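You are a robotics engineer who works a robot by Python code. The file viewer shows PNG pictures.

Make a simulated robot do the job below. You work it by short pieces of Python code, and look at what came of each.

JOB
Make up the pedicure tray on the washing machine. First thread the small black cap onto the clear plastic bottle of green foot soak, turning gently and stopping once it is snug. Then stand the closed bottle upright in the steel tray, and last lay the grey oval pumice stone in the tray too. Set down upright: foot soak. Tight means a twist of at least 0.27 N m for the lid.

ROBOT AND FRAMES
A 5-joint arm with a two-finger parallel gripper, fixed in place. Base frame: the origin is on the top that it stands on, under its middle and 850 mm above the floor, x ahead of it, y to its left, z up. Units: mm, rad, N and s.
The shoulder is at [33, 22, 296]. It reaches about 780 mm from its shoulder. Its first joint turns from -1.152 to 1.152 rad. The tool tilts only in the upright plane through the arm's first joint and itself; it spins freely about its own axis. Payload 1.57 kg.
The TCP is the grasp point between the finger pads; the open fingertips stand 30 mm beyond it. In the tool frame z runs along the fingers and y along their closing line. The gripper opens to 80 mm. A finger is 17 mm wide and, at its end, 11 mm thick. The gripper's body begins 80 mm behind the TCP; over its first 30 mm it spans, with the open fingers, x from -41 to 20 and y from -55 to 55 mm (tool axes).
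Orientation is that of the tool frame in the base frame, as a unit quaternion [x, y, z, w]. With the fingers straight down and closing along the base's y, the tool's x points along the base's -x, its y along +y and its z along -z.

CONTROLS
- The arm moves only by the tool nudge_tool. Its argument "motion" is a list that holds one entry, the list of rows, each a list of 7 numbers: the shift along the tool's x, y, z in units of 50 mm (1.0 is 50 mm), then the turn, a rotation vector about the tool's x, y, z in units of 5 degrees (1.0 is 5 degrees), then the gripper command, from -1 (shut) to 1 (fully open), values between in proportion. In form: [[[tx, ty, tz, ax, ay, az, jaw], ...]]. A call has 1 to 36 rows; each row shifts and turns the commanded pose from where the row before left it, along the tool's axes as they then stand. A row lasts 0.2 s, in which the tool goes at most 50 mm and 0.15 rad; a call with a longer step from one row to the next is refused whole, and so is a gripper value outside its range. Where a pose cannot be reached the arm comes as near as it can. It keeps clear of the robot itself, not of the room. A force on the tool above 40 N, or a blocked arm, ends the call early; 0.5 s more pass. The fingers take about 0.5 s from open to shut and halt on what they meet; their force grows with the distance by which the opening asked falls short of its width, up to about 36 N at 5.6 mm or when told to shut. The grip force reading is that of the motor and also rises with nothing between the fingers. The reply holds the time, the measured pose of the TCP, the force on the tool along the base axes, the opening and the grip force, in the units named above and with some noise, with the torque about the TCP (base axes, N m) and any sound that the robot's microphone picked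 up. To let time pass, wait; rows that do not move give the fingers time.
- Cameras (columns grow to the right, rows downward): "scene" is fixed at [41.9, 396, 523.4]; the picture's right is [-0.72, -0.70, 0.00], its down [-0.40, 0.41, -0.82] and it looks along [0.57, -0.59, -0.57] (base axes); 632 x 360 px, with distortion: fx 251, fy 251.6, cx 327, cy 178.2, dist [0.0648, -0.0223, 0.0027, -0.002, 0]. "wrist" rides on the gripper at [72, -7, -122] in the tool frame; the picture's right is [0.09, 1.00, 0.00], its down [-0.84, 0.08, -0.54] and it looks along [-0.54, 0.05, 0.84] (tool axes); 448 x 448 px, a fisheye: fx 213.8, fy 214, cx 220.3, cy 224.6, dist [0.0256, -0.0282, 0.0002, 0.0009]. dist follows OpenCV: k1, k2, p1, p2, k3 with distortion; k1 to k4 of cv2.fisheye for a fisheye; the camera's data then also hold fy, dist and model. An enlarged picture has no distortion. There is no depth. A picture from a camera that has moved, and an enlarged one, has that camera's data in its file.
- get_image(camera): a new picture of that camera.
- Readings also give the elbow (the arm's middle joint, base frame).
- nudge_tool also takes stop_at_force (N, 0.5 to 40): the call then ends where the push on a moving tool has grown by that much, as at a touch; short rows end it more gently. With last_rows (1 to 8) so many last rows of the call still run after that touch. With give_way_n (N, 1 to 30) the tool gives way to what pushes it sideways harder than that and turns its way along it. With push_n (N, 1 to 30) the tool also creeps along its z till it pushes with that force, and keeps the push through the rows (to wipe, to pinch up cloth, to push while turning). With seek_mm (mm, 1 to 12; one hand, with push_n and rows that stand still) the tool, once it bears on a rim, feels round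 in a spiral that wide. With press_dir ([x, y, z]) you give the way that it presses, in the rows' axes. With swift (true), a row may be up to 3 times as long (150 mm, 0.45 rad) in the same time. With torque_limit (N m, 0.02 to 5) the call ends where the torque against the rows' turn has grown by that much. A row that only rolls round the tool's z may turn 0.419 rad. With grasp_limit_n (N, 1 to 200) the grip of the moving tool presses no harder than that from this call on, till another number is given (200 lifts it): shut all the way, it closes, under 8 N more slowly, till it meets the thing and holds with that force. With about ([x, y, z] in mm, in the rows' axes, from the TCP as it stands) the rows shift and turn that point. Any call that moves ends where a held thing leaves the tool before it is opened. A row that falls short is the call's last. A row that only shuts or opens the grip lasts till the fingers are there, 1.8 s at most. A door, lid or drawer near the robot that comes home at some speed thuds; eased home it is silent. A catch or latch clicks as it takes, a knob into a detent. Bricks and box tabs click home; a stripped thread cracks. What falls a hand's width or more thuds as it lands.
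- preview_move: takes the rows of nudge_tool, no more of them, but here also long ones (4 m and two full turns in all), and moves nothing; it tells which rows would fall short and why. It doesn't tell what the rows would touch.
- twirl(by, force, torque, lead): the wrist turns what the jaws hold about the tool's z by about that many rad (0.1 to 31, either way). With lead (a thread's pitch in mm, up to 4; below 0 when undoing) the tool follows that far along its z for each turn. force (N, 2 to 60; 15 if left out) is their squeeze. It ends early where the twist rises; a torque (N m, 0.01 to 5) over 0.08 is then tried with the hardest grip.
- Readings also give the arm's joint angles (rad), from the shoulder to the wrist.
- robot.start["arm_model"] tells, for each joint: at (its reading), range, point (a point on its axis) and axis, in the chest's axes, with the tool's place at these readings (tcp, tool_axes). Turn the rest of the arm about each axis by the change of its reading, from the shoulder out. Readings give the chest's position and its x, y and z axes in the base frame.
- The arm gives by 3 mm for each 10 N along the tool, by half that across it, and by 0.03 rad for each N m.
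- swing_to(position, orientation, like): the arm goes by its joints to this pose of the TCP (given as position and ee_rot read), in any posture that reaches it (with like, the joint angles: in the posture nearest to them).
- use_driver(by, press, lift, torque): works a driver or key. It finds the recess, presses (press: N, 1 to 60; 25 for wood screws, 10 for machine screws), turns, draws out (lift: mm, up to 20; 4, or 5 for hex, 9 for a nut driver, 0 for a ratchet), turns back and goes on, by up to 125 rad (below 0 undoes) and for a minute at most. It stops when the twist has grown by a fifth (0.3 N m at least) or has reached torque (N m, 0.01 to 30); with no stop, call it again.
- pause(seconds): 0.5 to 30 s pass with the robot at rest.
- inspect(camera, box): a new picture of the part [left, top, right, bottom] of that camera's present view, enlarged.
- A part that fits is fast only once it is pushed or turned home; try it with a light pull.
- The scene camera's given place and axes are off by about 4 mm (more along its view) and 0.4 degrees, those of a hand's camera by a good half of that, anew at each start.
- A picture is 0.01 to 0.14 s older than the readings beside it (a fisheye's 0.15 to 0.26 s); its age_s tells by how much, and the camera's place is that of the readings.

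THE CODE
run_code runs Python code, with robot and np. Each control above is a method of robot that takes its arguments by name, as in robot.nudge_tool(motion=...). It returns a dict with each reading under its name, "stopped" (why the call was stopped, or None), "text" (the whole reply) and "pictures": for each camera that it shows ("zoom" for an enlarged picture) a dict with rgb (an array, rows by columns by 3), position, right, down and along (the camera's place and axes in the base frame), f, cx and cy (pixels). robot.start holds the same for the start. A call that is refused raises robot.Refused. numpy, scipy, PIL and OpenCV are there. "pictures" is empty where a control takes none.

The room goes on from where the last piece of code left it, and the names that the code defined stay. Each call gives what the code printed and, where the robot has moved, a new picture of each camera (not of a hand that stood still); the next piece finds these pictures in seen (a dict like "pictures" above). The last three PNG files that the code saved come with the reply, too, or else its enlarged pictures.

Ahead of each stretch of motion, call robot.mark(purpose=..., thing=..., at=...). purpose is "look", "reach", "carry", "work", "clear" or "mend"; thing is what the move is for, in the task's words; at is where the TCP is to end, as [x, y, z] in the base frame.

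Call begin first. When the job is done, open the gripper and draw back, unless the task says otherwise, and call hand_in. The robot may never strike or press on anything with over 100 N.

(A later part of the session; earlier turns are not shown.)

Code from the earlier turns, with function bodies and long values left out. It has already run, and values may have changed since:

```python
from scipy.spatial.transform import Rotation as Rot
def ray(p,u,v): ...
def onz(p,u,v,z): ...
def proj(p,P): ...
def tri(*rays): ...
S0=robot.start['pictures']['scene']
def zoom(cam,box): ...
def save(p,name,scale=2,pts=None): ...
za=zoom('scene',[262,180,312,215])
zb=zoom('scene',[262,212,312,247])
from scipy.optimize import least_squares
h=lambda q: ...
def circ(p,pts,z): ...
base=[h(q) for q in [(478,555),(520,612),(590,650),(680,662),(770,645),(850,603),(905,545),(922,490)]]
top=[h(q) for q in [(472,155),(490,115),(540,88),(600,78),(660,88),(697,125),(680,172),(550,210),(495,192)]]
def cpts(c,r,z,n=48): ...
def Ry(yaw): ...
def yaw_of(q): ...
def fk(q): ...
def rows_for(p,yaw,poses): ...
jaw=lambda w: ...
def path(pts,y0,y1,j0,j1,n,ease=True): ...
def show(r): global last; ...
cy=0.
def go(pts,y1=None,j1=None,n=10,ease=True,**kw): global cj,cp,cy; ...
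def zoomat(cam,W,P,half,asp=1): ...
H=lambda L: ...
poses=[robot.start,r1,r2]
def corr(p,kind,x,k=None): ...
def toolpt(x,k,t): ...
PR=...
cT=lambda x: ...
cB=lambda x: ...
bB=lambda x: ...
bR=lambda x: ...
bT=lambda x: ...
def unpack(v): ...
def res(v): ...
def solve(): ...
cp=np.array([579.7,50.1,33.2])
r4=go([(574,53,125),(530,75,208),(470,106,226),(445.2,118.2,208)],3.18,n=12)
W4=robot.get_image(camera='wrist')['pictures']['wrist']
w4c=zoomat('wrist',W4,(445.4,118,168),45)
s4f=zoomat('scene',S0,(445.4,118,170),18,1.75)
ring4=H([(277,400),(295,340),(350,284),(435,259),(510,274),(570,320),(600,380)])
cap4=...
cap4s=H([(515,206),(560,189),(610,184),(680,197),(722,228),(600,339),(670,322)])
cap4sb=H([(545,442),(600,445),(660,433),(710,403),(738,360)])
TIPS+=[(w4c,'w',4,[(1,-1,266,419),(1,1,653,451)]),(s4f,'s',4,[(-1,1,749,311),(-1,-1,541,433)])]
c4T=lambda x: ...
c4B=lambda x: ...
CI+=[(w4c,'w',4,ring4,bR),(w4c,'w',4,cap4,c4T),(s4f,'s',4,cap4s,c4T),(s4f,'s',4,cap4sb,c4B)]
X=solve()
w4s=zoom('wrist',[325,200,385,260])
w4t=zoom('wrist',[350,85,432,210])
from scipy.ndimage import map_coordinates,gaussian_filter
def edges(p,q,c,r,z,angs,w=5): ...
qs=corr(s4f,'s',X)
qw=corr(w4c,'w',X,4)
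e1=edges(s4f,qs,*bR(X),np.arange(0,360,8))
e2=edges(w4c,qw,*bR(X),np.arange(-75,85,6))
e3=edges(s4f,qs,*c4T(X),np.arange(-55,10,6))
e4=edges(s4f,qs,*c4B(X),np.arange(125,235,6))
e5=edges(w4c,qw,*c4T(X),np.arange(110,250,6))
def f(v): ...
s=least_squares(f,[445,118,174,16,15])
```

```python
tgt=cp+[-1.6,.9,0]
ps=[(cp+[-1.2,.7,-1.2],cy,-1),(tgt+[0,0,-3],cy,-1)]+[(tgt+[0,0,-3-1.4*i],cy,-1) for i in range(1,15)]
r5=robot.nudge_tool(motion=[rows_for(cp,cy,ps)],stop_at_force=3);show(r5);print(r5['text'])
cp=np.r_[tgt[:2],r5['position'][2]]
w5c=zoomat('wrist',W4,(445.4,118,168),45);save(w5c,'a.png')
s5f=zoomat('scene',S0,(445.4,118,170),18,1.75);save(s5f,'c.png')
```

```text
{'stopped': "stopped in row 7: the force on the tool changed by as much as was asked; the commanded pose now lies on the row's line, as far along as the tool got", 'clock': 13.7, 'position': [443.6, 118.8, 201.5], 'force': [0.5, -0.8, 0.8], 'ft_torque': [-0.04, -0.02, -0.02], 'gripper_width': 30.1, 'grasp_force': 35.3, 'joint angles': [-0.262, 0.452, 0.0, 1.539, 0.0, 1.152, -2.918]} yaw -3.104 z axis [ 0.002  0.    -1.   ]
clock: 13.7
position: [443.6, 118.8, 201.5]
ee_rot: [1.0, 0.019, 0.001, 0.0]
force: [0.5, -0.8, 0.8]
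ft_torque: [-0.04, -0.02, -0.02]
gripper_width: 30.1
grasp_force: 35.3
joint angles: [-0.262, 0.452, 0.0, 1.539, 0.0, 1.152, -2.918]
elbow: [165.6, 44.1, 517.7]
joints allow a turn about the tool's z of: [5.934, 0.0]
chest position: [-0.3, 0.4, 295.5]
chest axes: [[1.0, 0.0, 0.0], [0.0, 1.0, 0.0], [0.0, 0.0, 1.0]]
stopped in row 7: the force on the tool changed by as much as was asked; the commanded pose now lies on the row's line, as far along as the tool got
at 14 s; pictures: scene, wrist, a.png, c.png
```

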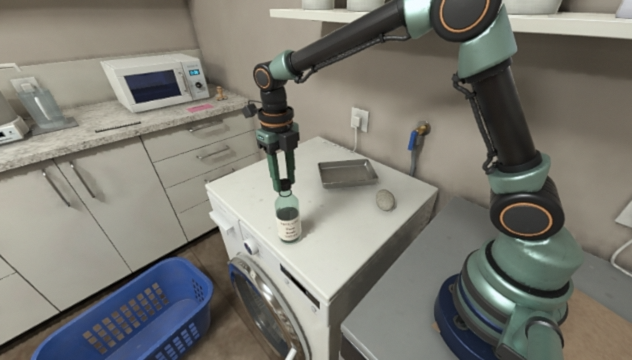

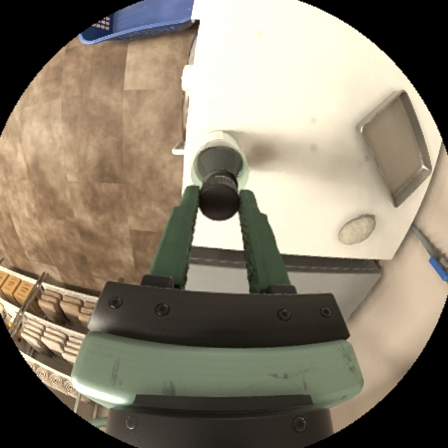

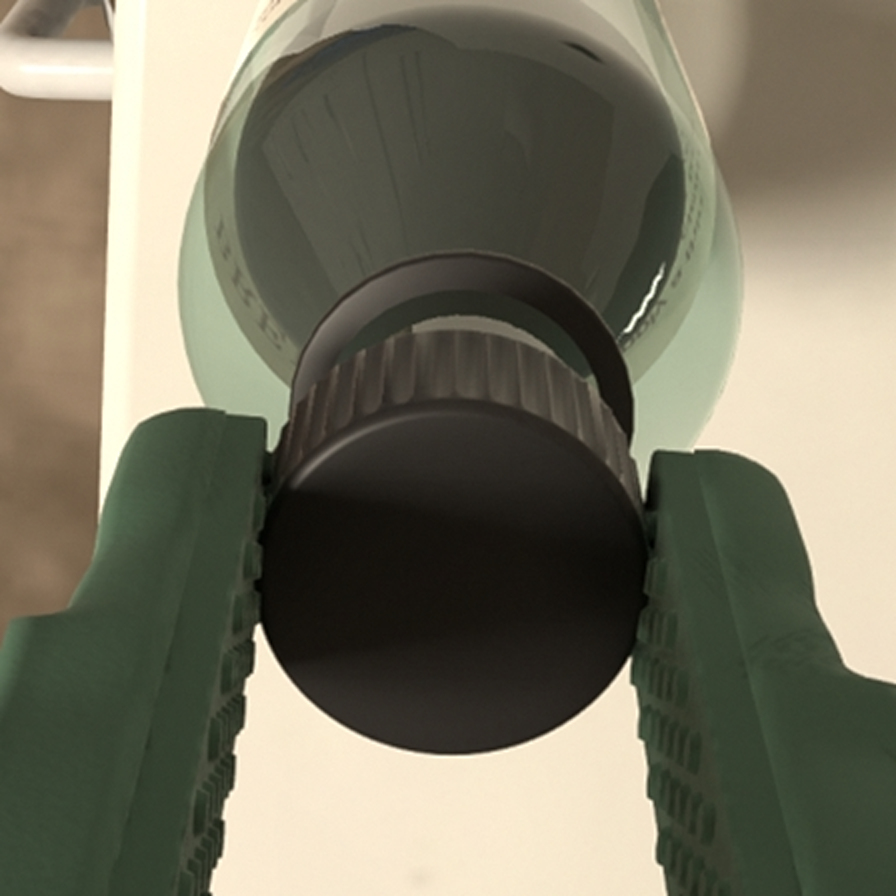

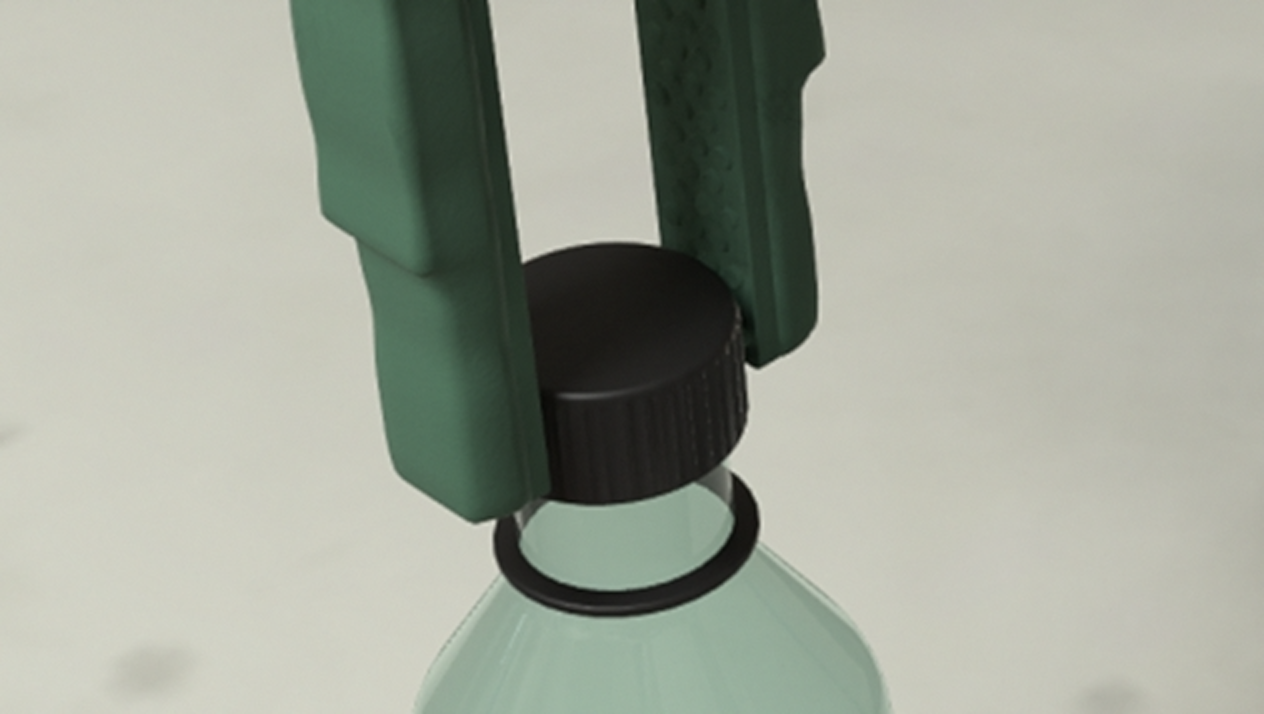

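```python
poses.append(r5)
def measure(wz,sz,r,guess):
    poses.append(r);k=len(poses)-1;x=dict(X);x['pt%d'%k]=np.zeros(3);x['pr%d'%k]=np.zeros(3)
    qw=corr(wz,'w',x,k);qs=corr(sz,'s',X)
    return qw,qs
qw5,qs5=measure(w5c,s5f,r5,None)
ring5=H([(292,385),(315,322),(380,268),(460,250),(540,268),(605,325),(633,415)])
c,_=circ(qw5,ring5,150.6+.3);print(c)
e2b=edges(w5c,qw5,c[:2],c[2],150.9,np.arange(-75,75,6));print('ring',circ(qw5,e2b,150.9))
zt5=r5['position'][2]-r4['position'][2]+X['cap4'][2]+X['caph'][0]+.3
print('cap',zt5,circ(qw5,cap4,zt5))
print('before: ring',circ(qw,e2,150.6),'cap',circ(qw,cap4,X['cap4'][2]+X['caph'][0]))
e4b=edges(s5f,qs5,(444.8,118.5),15.8,167.4,np.arange(125,235,6))
for z in (166.5,167.4,168.3):print(z,circ(qs5,e4b,z))
print('before',circ(qs,e4,173.8))
print('neck top',circ(corr(za,'s',X),top,167.4),'ring',circ(qs,e1,150.6),'base',circ(corr(zb,'s',X),base,1))
save(w5c,'a.png',2,np.vstack([e2b,proj(qw5,cpts(c[:2],13,167.7))]))
```

```text
[444.882 119.159  15.987]
ring (array([444.51 , 119.132,  16.101]), np.float64(0.05633230291475755))
cap 182.54002370589956 (array([443.783, 119.66 ,  15.759]), np.float64(0.25776745193164174))
before: ring (array([444.339, 118.6  ,  15.875]), np.float64(0.10707606500825406)) cap (array([446.416, 117.508,  15.743]), np.float64(0.2596738127558087))
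166.5 (array([445.271, 118.726,  16.199]), np.float64(0.1759264448333404))
167.4 (array([444.254, 119.418,  16.158]), np.float64(0.17548406814899664))
168.3 (array([443.237, 120.11 ,  16.117]), np.float64(0.17504169138750925))
before (array([446.732, 118.066,  16.05 ]), np.float64(0.1389518992865888))
neck top (array([444.723, 118.467,  12.983]), np.float64(0.15613595554973791)) ring (array([444.492, 118.766,  16.43 ]), np.float64(0.46106879028281433)) base (array([445.226, 117.874,  30.174]), np.float64(0.23032879052335886))
at 14 s; pictures: a.png
```

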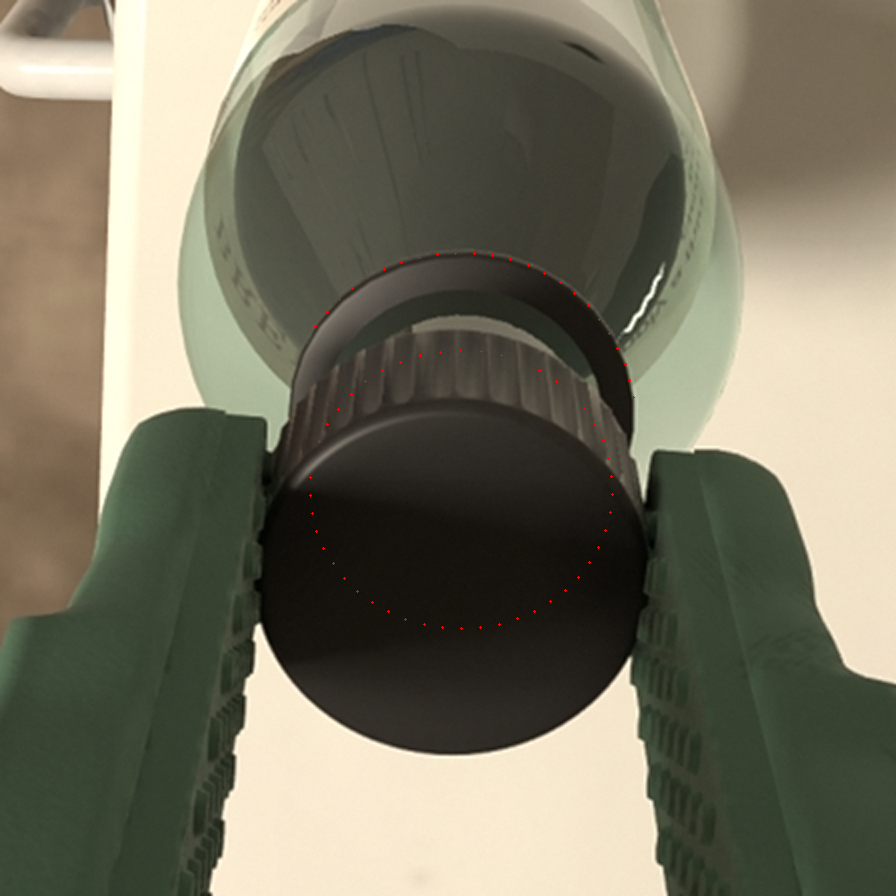

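```python
tgt=cp+[.65,-.55,0]
ps=[(tgt+[0,0,.3],cy,-1),(tgt+[0,0,0],cy,-1)]+[(tgt+[0,0,-1.1*i],cy,-1) for i in range(1,16)]
r6=robot.nudge_tool(motion=[rows_for(cp,cy,ps)],stop_at_force=4);show(r6)
cp=np.r_[tgt[:2],r6['position'][2]]
w6c=zoomat('wrist',W4,(445.4,118,168),45);save(w6c,'a.png')
s6f=zoomat('scene',S0,(445.4,118,170),18,1.75);save(s6f,'c.png')
```

```text
{'stopped': "stopped in row 14: the force on the tool changed by as much as was asked; the commanded pose now lies on the row's line, as far along as the tool got", 'clock': 17.1, 'position': [444.2, 117.9, 192.4], 'force': [0.6, 0.1, 1.0], 'ft_torque': [0.0, -0.01, 0.0], 'gripper_width': 30.1, 'grasp_force': 35.2, 'joint angles': [-0.26, 0.468, 0.0, 1.548, 0.0, 1.126, -2.92]} yaw -3.102 z axis [ 0.002  0.    -1.   ]
at 17 s; pictures: scene, wrist, a.png, c.png
```

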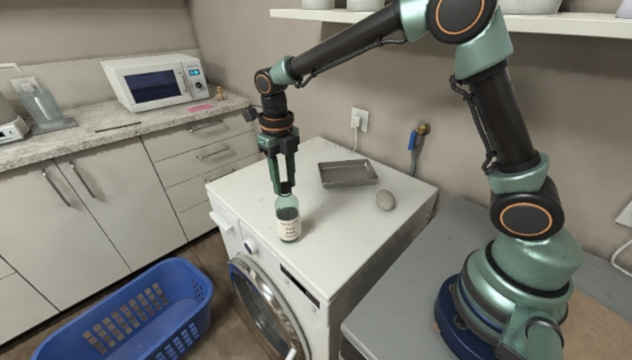

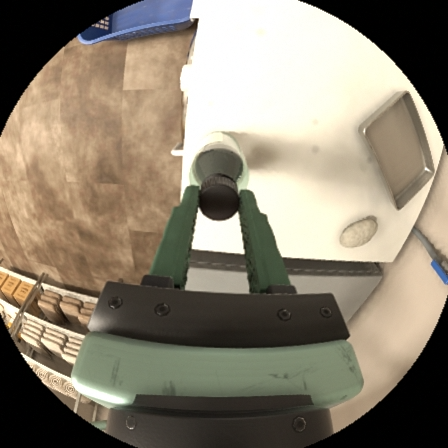

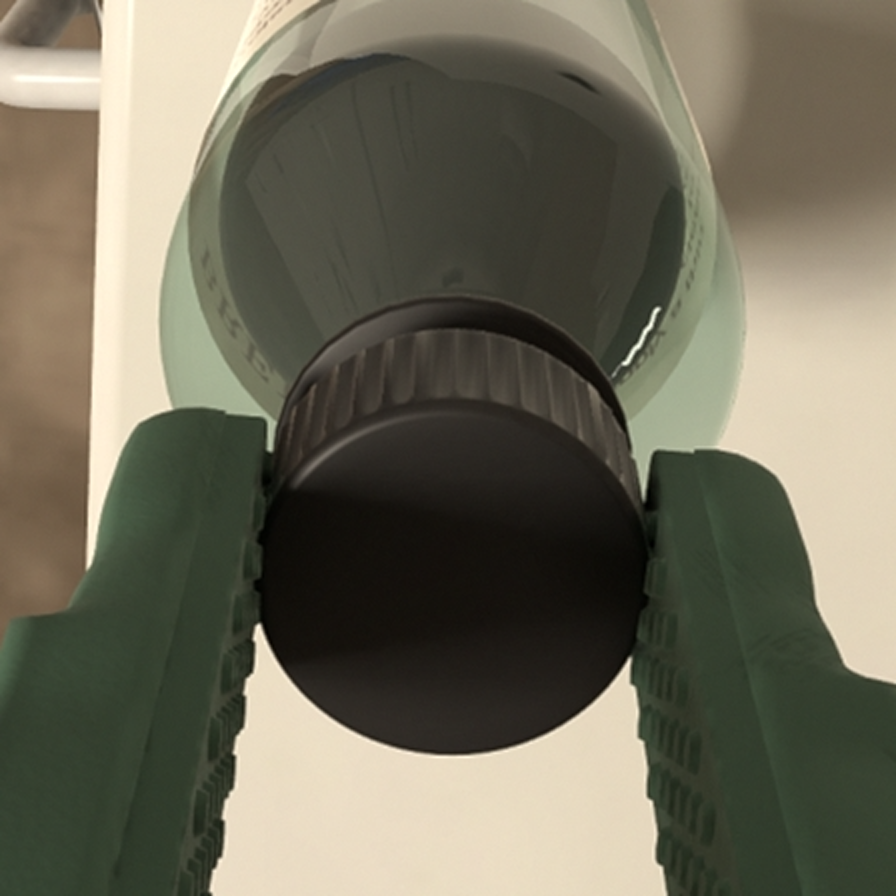

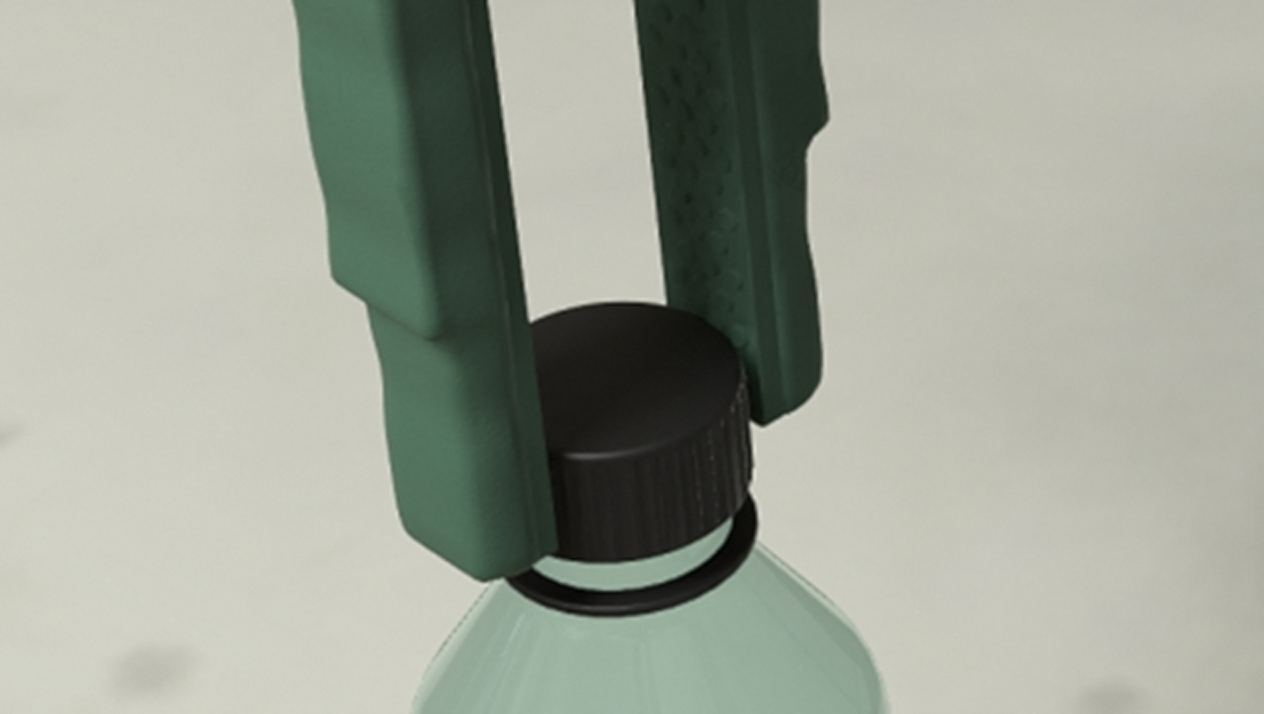

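```python
robot.mark(purpose='work',thing='small black cap',at=[444.4,118.3,187])
sb0=zoomat('scene',S0,(445,118,90),36,1.75);save(sb0,'b.png')
def turn(step,n,**kw):
    r=robot.nudge_tool(motion=[[[0,0,0,0,0,float(np.degrees(step)/5),-1]]*n],**kw);show(r);print(r['text'].split('chest axes')[1].split('\n',1)[-1]);return r
r7=turn(.2,20,push_n=10,torque_limit=.14)
w7c=zoomat('wrist',W4,(445.4,118,168),45);save(w7c,'a.png')
sb1=zoomat('scene',S0,(445,118,90),36,1.75);save(sb1,'c.png')
```

```text
{'stopped': None, 'clock': 21.7, 'position': [445.2, 118.4, 188.7], 'force': [0.3, -1.8, 8.8], 'ft_torque': [-0.3, 0.09, 0.0], 'gripper_width': 30.1, 'grasp_force': 35.9, 'joint angles': [-0.26, 0.468, 0.0, 1.557, 0.0, 1.114, 1.08]} yaw -0.821 z axis [ 0.003  0.003 -1.   ]
: [[1.0, 0.0, 0.0001], [0.0, 1.0, 0.0], [-0.0001, 0.0, 1.0]]
at 22 s; pictures: scene, wrist, b.png, a.png, c.png
```

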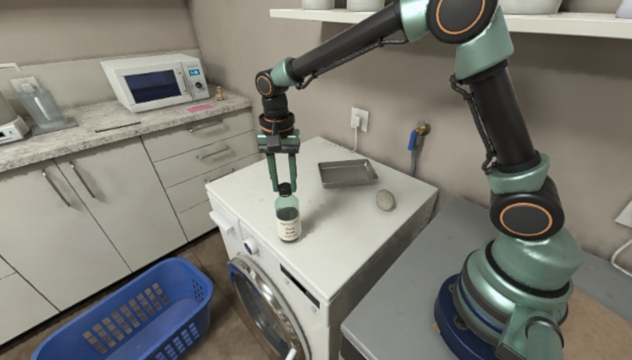

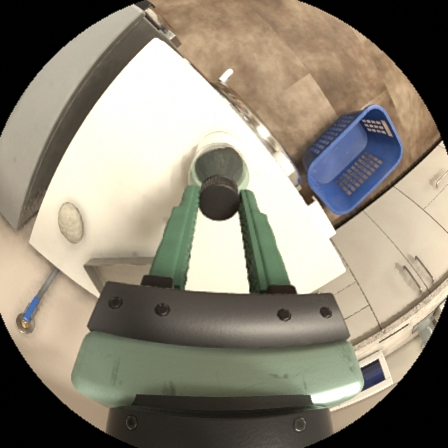

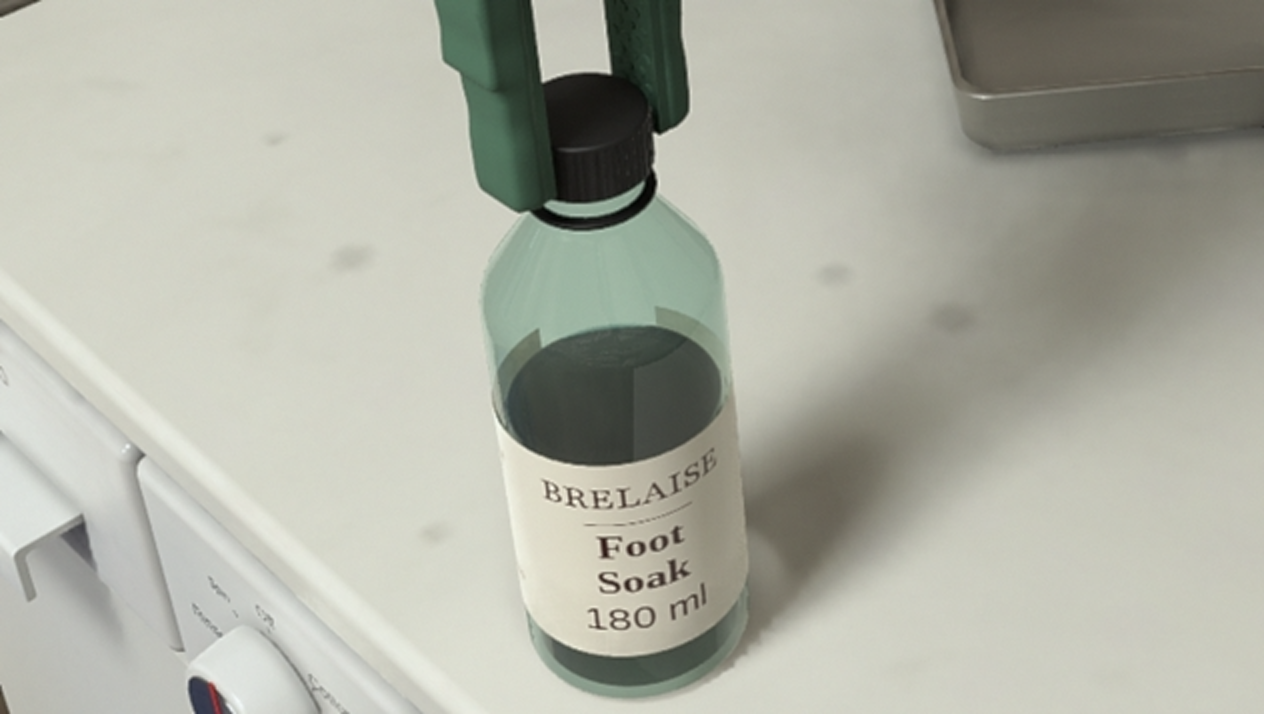

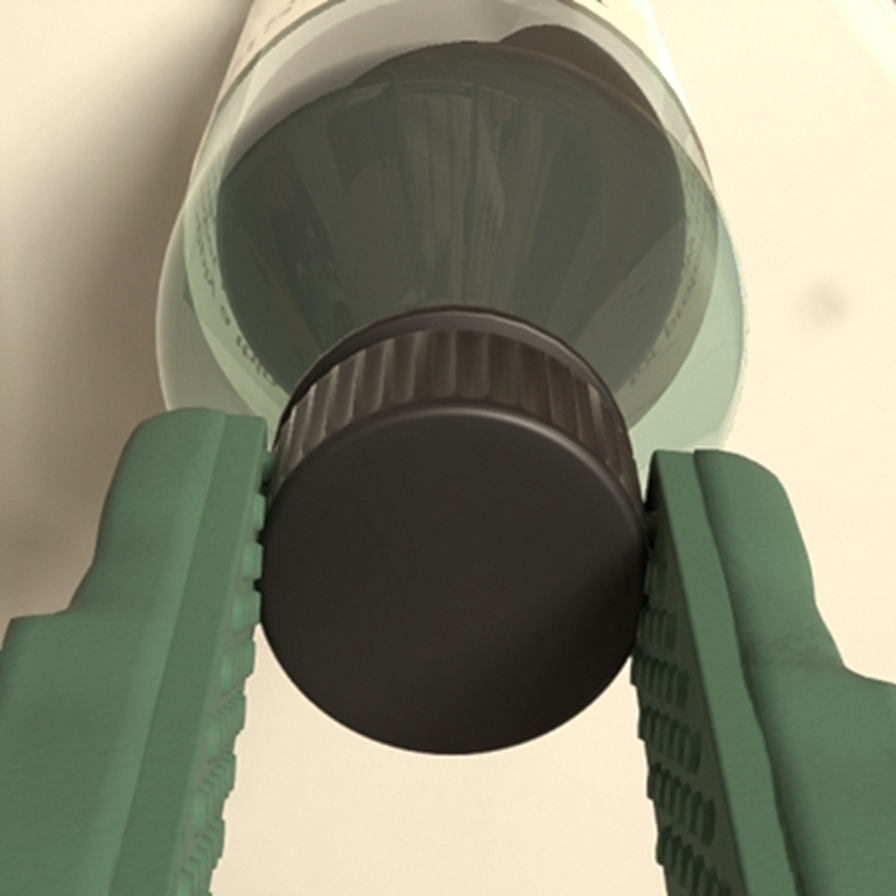

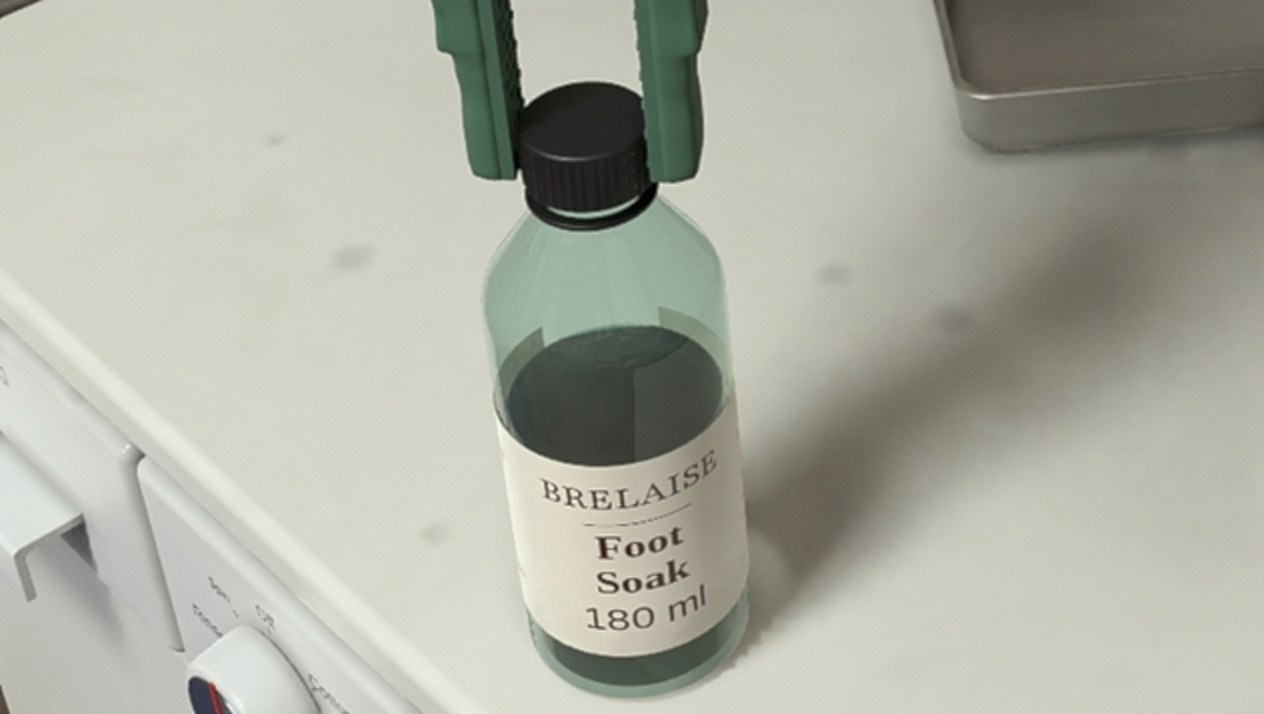

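```python
r8=turn(.115,16,push_n=16,torque_limit=.14)
s8f=zoomat('scene',S0,(445.4,118,170),18,1.75);save(s8f,'a.png')
sb2=zoomat('scene',S0,(445,118,90),36,1.75);save(sb2,'c.png')
```

```text
{'stopped': None, 'clock': 27.3, 'position': [445.6, 118.4, 188.4], 'force': [-0.3, 0.1, 14.9], 'ft_torque': [-0.03, 0.14, 0.12], 'gripper_width': 30.1, 'grasp_force': 35.8, 'joint angles': [-0.26, 0.468, 0.0, 1.557, 0.0, 1.112, 2.913]} yaw -2.655 z axis [ 0.005  0.003 -1.   ]
: [[1.0, 0.0, 0.0002], [0.0, 1.0, 0.0], [-0.0002, 0.0, 1.0]]
at 27 s; pictures: scene, wrist, a.png, c.png
```

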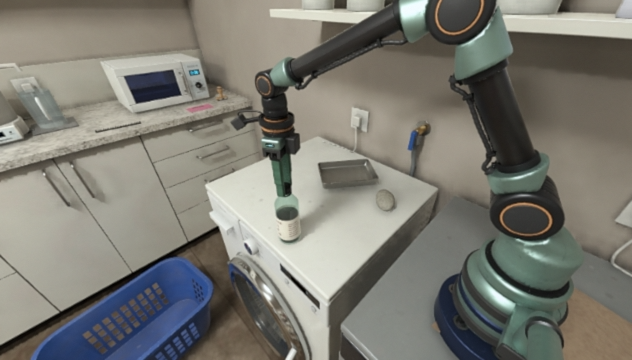

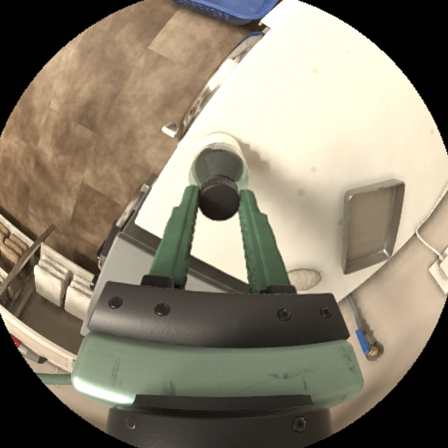

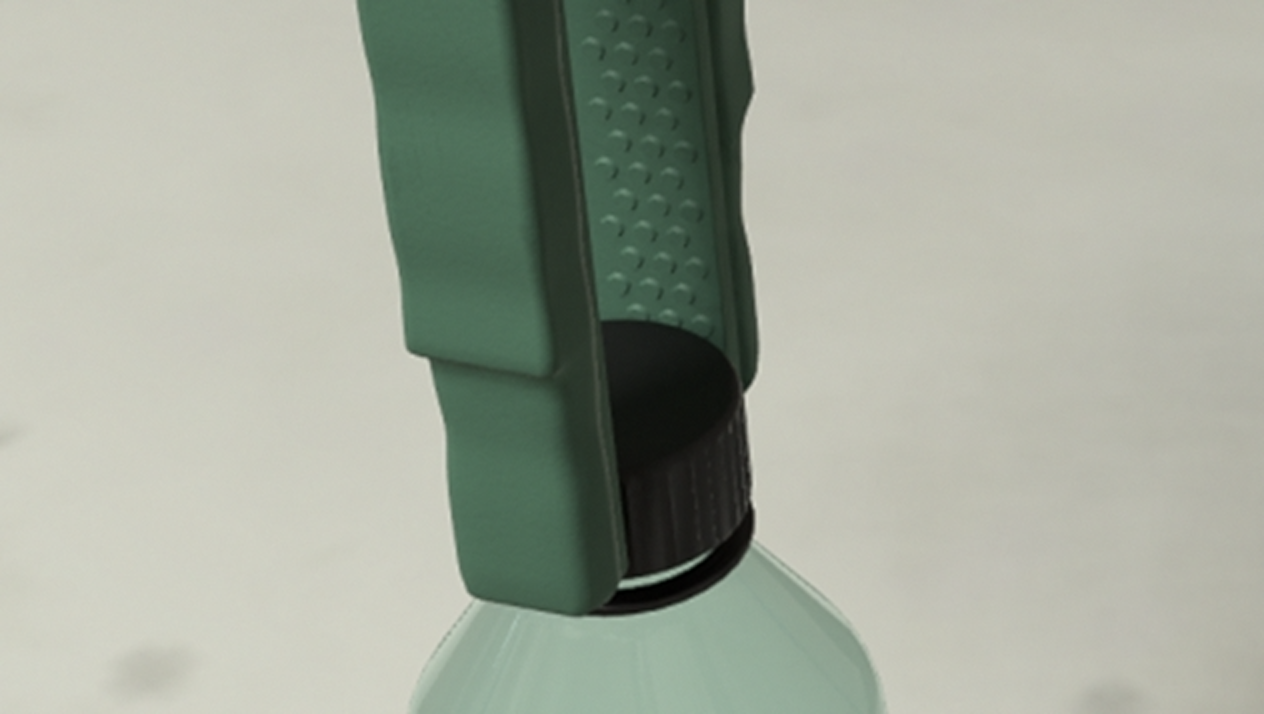

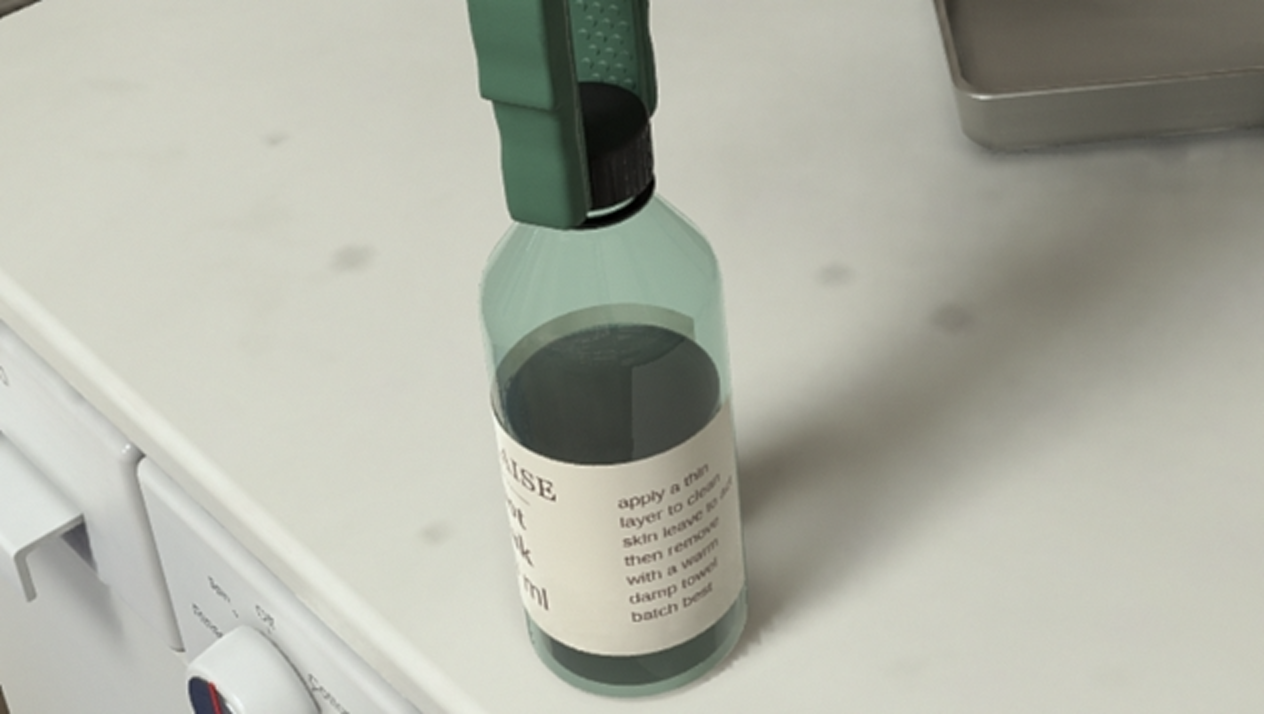

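```python
rp=robot.pause(seconds=1.0);print(rp['text'])
w8c=zoomat('wrist',W4,(445.4,118,168),45);save(w8c,'a.png')
w8t=zoom('wrist',[330,170,415,285]);save(w8t,'b.png')
```

```text
clock: 28.3
position: [445.6, 118.3, 188.4]
ee_rot: [0.971, 0.24, 0.003, -0.001]
force: [0.5, -0.3, 15.7]
mean force: [-0.02, 0.31, 14.76]
ft_torque: [-0.03, 0.17, 0.1]
gripper_width: 30.1
grasp_force: 35.8
joint angles: [-0.26, 0.468, 0.0, 1.557, 0.0, 1.11, 2.916]
elbow: [169.0, 45.5, 513.7]
chest position: [-0.3, 0.4, 295.5]
chest axes: [[1.0, 0.0, 0.0002], [0.0, 1.0, 0.0], [-0.0002, 0.0, 1.0]]
at 28 s; pictures: scene, wrist, a.png, b.png
```

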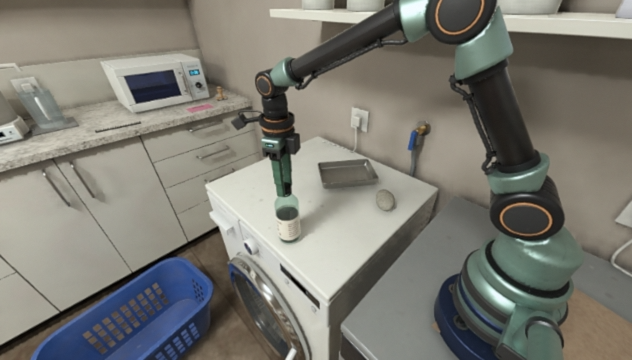

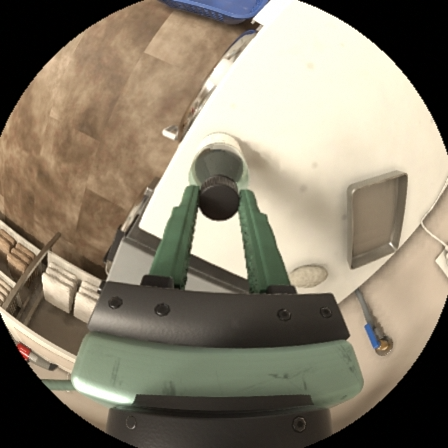

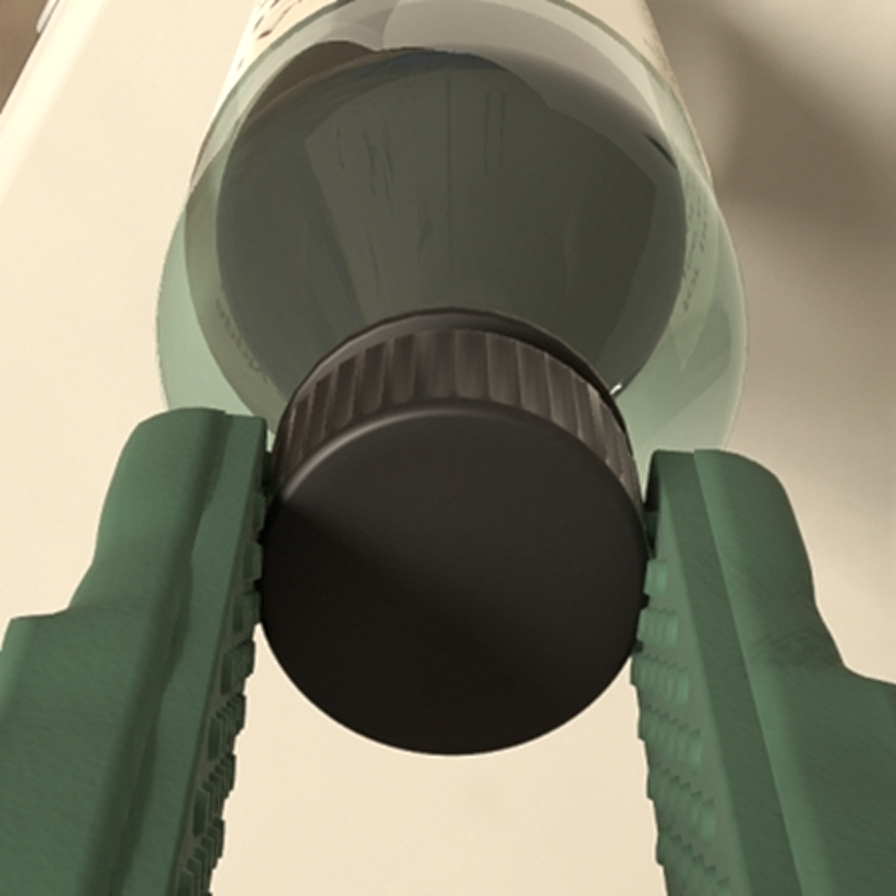

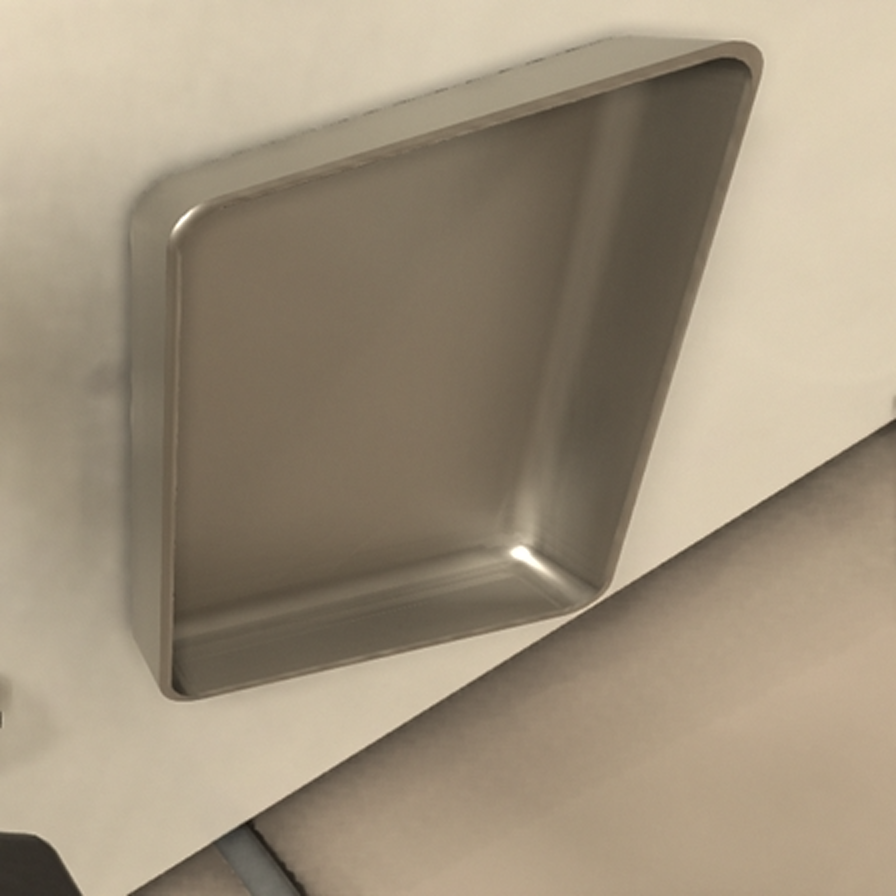

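```python
robot.mark(purpose='work',thing='small black cap',at=[444.8,118.3,188.5])
jo=jaw(42)
rows=[[0,0,-2.3/50,0,0,0,-1]]*2+[[0,0,0,0,0,0,jo]]+[[0,0,0,0,0,float(-np.degrees(.4)/5),jo]]*6+[[0,0,0,0,0,0,jo]]
r9=robot.nudge_tool(motion=[rows]);show(r9)
w9c=zoomat('wrist',W4,(445.4,118,168),45);save(w9c,'a.png')
s9f=zoomat('scene',S0,(445.4,118,170),18,1.75);save(s9f,'c.png')
```

```text
{'stopped': None, 'clock': 30.7, 'position': [444.2, 118.3, 184.6], 'force': [0.4, -0.2, -0.4], 'ft_torque': [-0.03, 0.02, 0.01], 'gripper_width': 42.3, 'grasp_force': 0.1, 'joint angles': [-0.26, 0.473, 0.0, 1.562, 0.0, 1.107, 0.517]} yaw -0.257 z axis [ 0.  0. -1.]
at 31 s; pictures: scene, wrist, a.png, c.png
```

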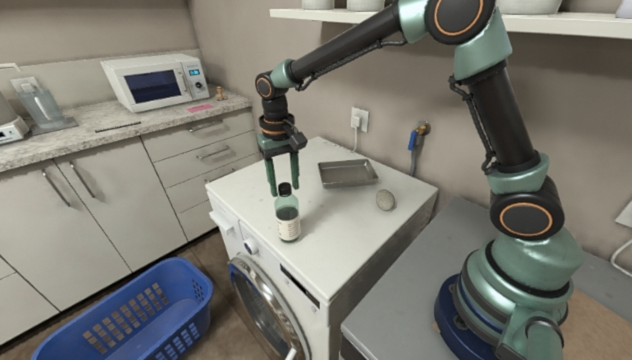

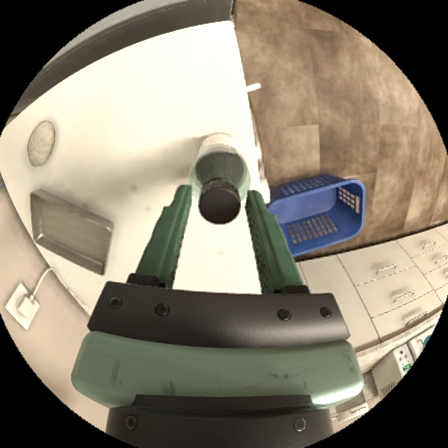

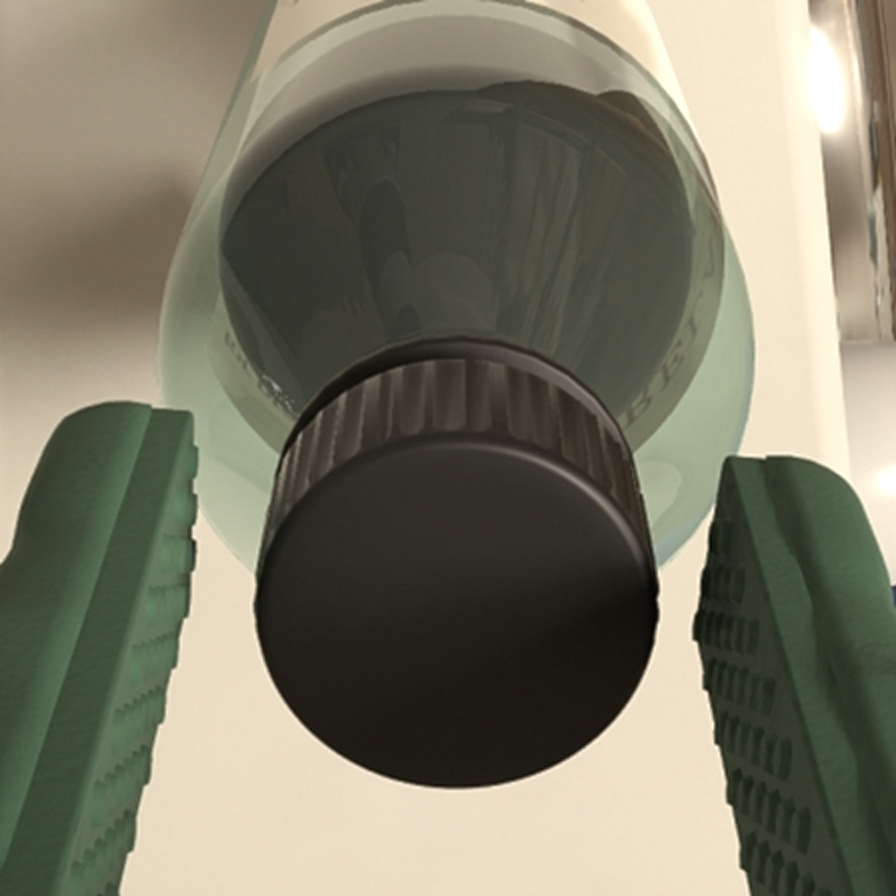

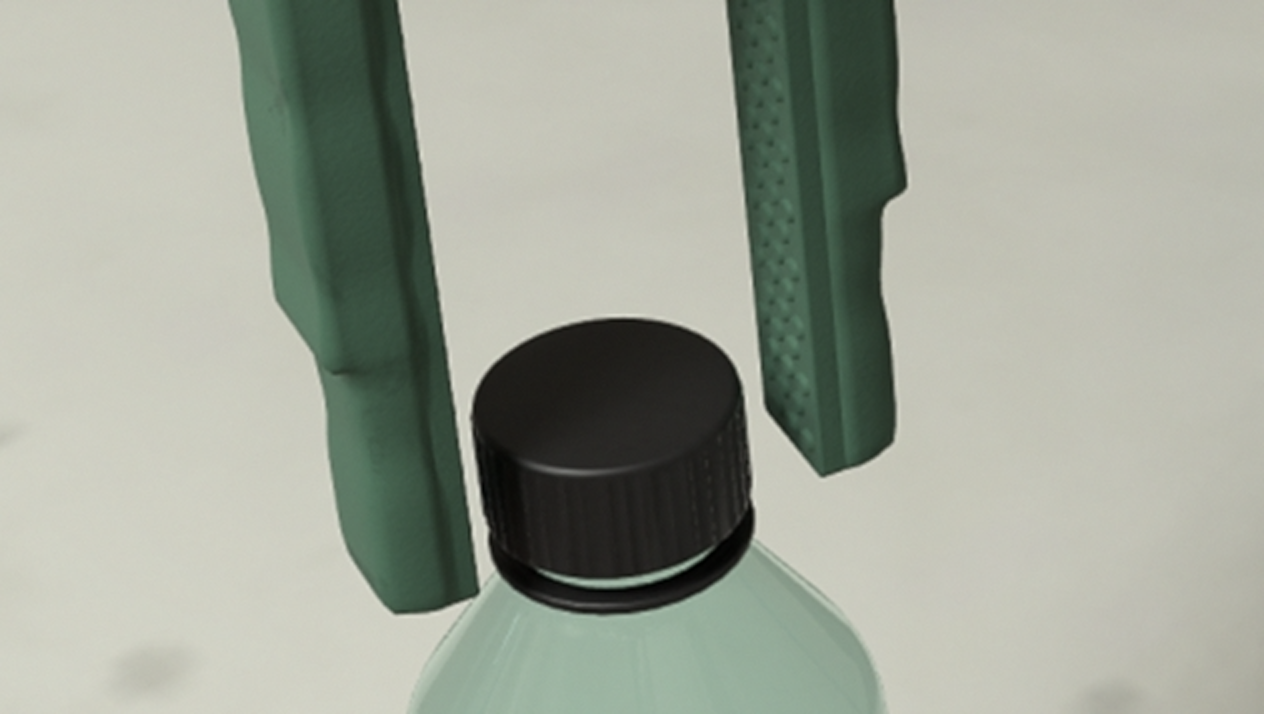

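```python
qw9,qs9=measure(w9c,s9f,r9,None)
cap9=H([(255,603),(280,518),(355,453),(458,430),(560,456),(632,525),(658,605),(635,692),(560,763),(457,788),(355,762),(280,692)])
def intool(q,r,pts,zs):
    for z in zs:
        c,e=circ(q,pts,r['position'][2]-z);print(z,Rot.from_quat(r['ee_rot']).inv().apply(np.r_[c[:2],r['position'][2]-z]-r['position']),c,e)
intool(qw9,r9,cap9,[14,15,16]);intool(qw5,r5,cap4,[18,19])
e=edges(s9f,qs9,(445,118.3),15.8,155.4,np.arange(100,200,6),w=3)
cap9s=H([(472,415),(490,368),(550,329),(620,317),(690,333),(735,372),(735,415),(680,458),(590,474),(520,464)])
for z in (170,171): print(z,circ(qs9,cap9s,z))
sb3=zoom('scene',[262,212,312,247]);save(sb3,'a.png',2,base)
w9s=zoom('wrist',[15,112,75,172]);save(w9s,'b.png')
```

```text
14 [ 0.096 -2.651 14.   ] [443.434 115.76   15.716] 0.16396202445813124
15 [-0.436 -2.602 15.   ] [443.962 115.672  15.829] 0.1651429775291433
16 [-0.968 -2.553 16.   ] [444.489 115.585  15.942] 0.16632393055491868
18 [ 0.67  -0.896 18.001] [444.271 119.721  15.653] 0.2560478624444631
19 [ 0.158 -0.851 19.   ] [443.763 119.657  15.763] 0.2578391457137972
170 (array([445.948, 118.462,  15.828]), np.float64(0.5268004478440531))
171 (array([444.805, 119.239,  15.784]), np.float64(0.5253140584913663))
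at 31 s; pictures: a.png, b.png
```

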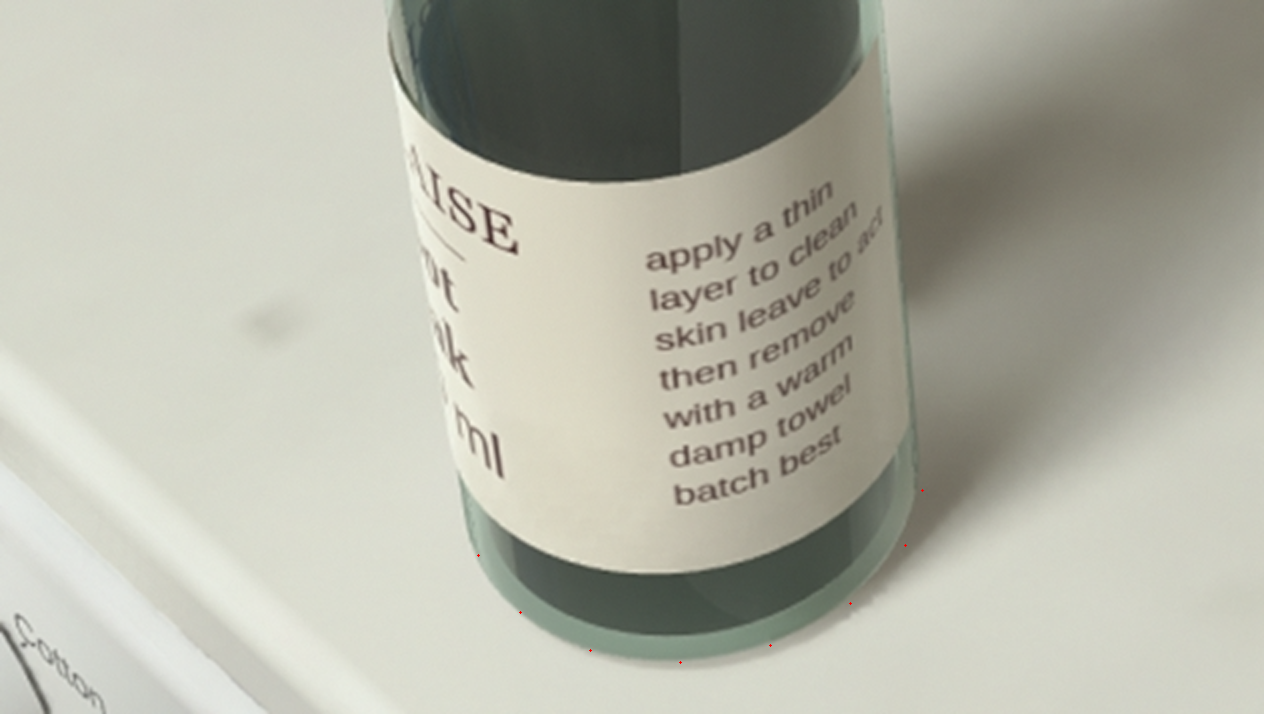

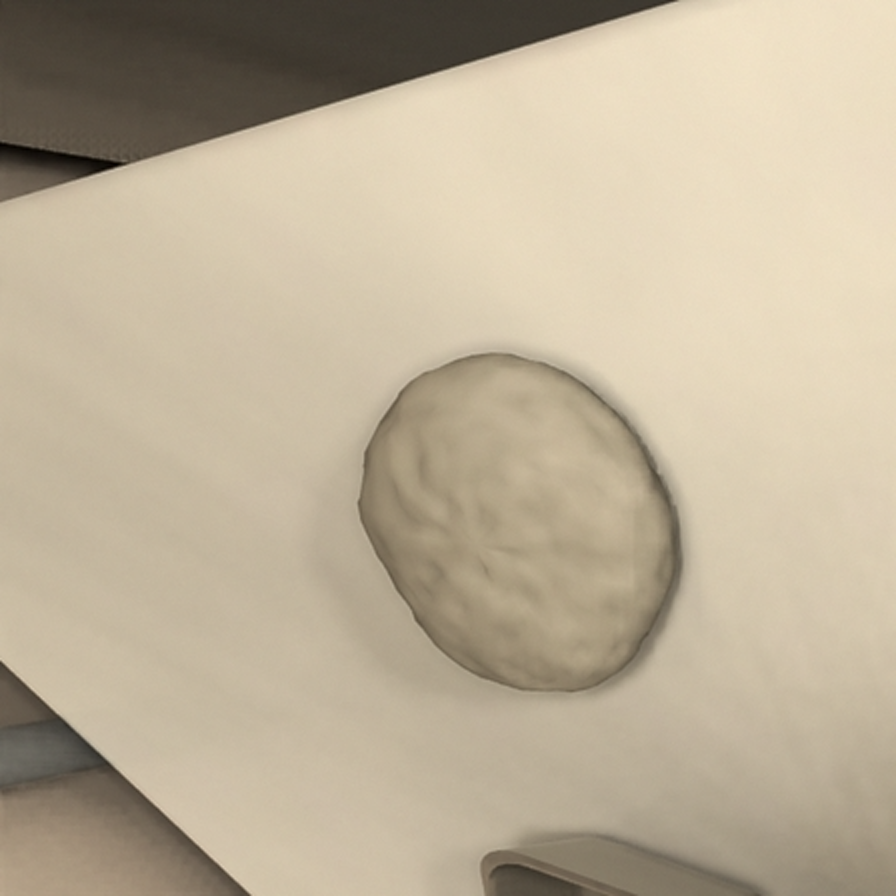

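```python
intool(qw5,r5,cap9,[14,14.5,15]);intool(qw5,r5,cap4,[18,18.5,19])
for wz,rr in ((w4c,r4),(w5c,r5),(w6c,r6),(w8c,rp),(w9c,r9)):
    print(Rot.from_quat(rr['ee_rot']).inv().apply(wz['position']-np.array(rr['position'])),wz['f'],wz['cx'],wz['cy'],wz['age_s'])
```

```text
14 [-0.2   -0.581 14.   ] [443.407 119.374  15.721] 0.1569550505037256
14.5 [-0.466 -0.557 14.499] [443.142 119.339  15.777] 0.15751987673172074
15 [-0.733 -0.533 14.999] [442.877 119.305  15.834] 0.15808470276145137
18 [ 0.67  -0.896 18.001] [444.271 119.721  15.653] 0.2560478624444631
18.5 [ 0.414 -0.874 18.501] [444.017 119.689  15.708] 0.2569435040672037
19 [ 0.158 -0.851 19.   ] [443.763 119.657  15.763] 0.2578391457137972
[  72.789   -4.698 -121.655] 1004.6 230.6 392.1 0.195
[  72.752   -6.746 -121.755] 1004.6 230.6 392.1 0.196
[  74.127   -5.645 -121.152] 1004.6 230.6 392.1 0.182
[  71.661   -5.91  -122.448] 1004.6 230.6 392.1 0.203
[  72.806   -8.975 -121.8  ] 1004.6 230.6 392.1 0.207
at 31 s; pictures: none, as the robot has not moved
```

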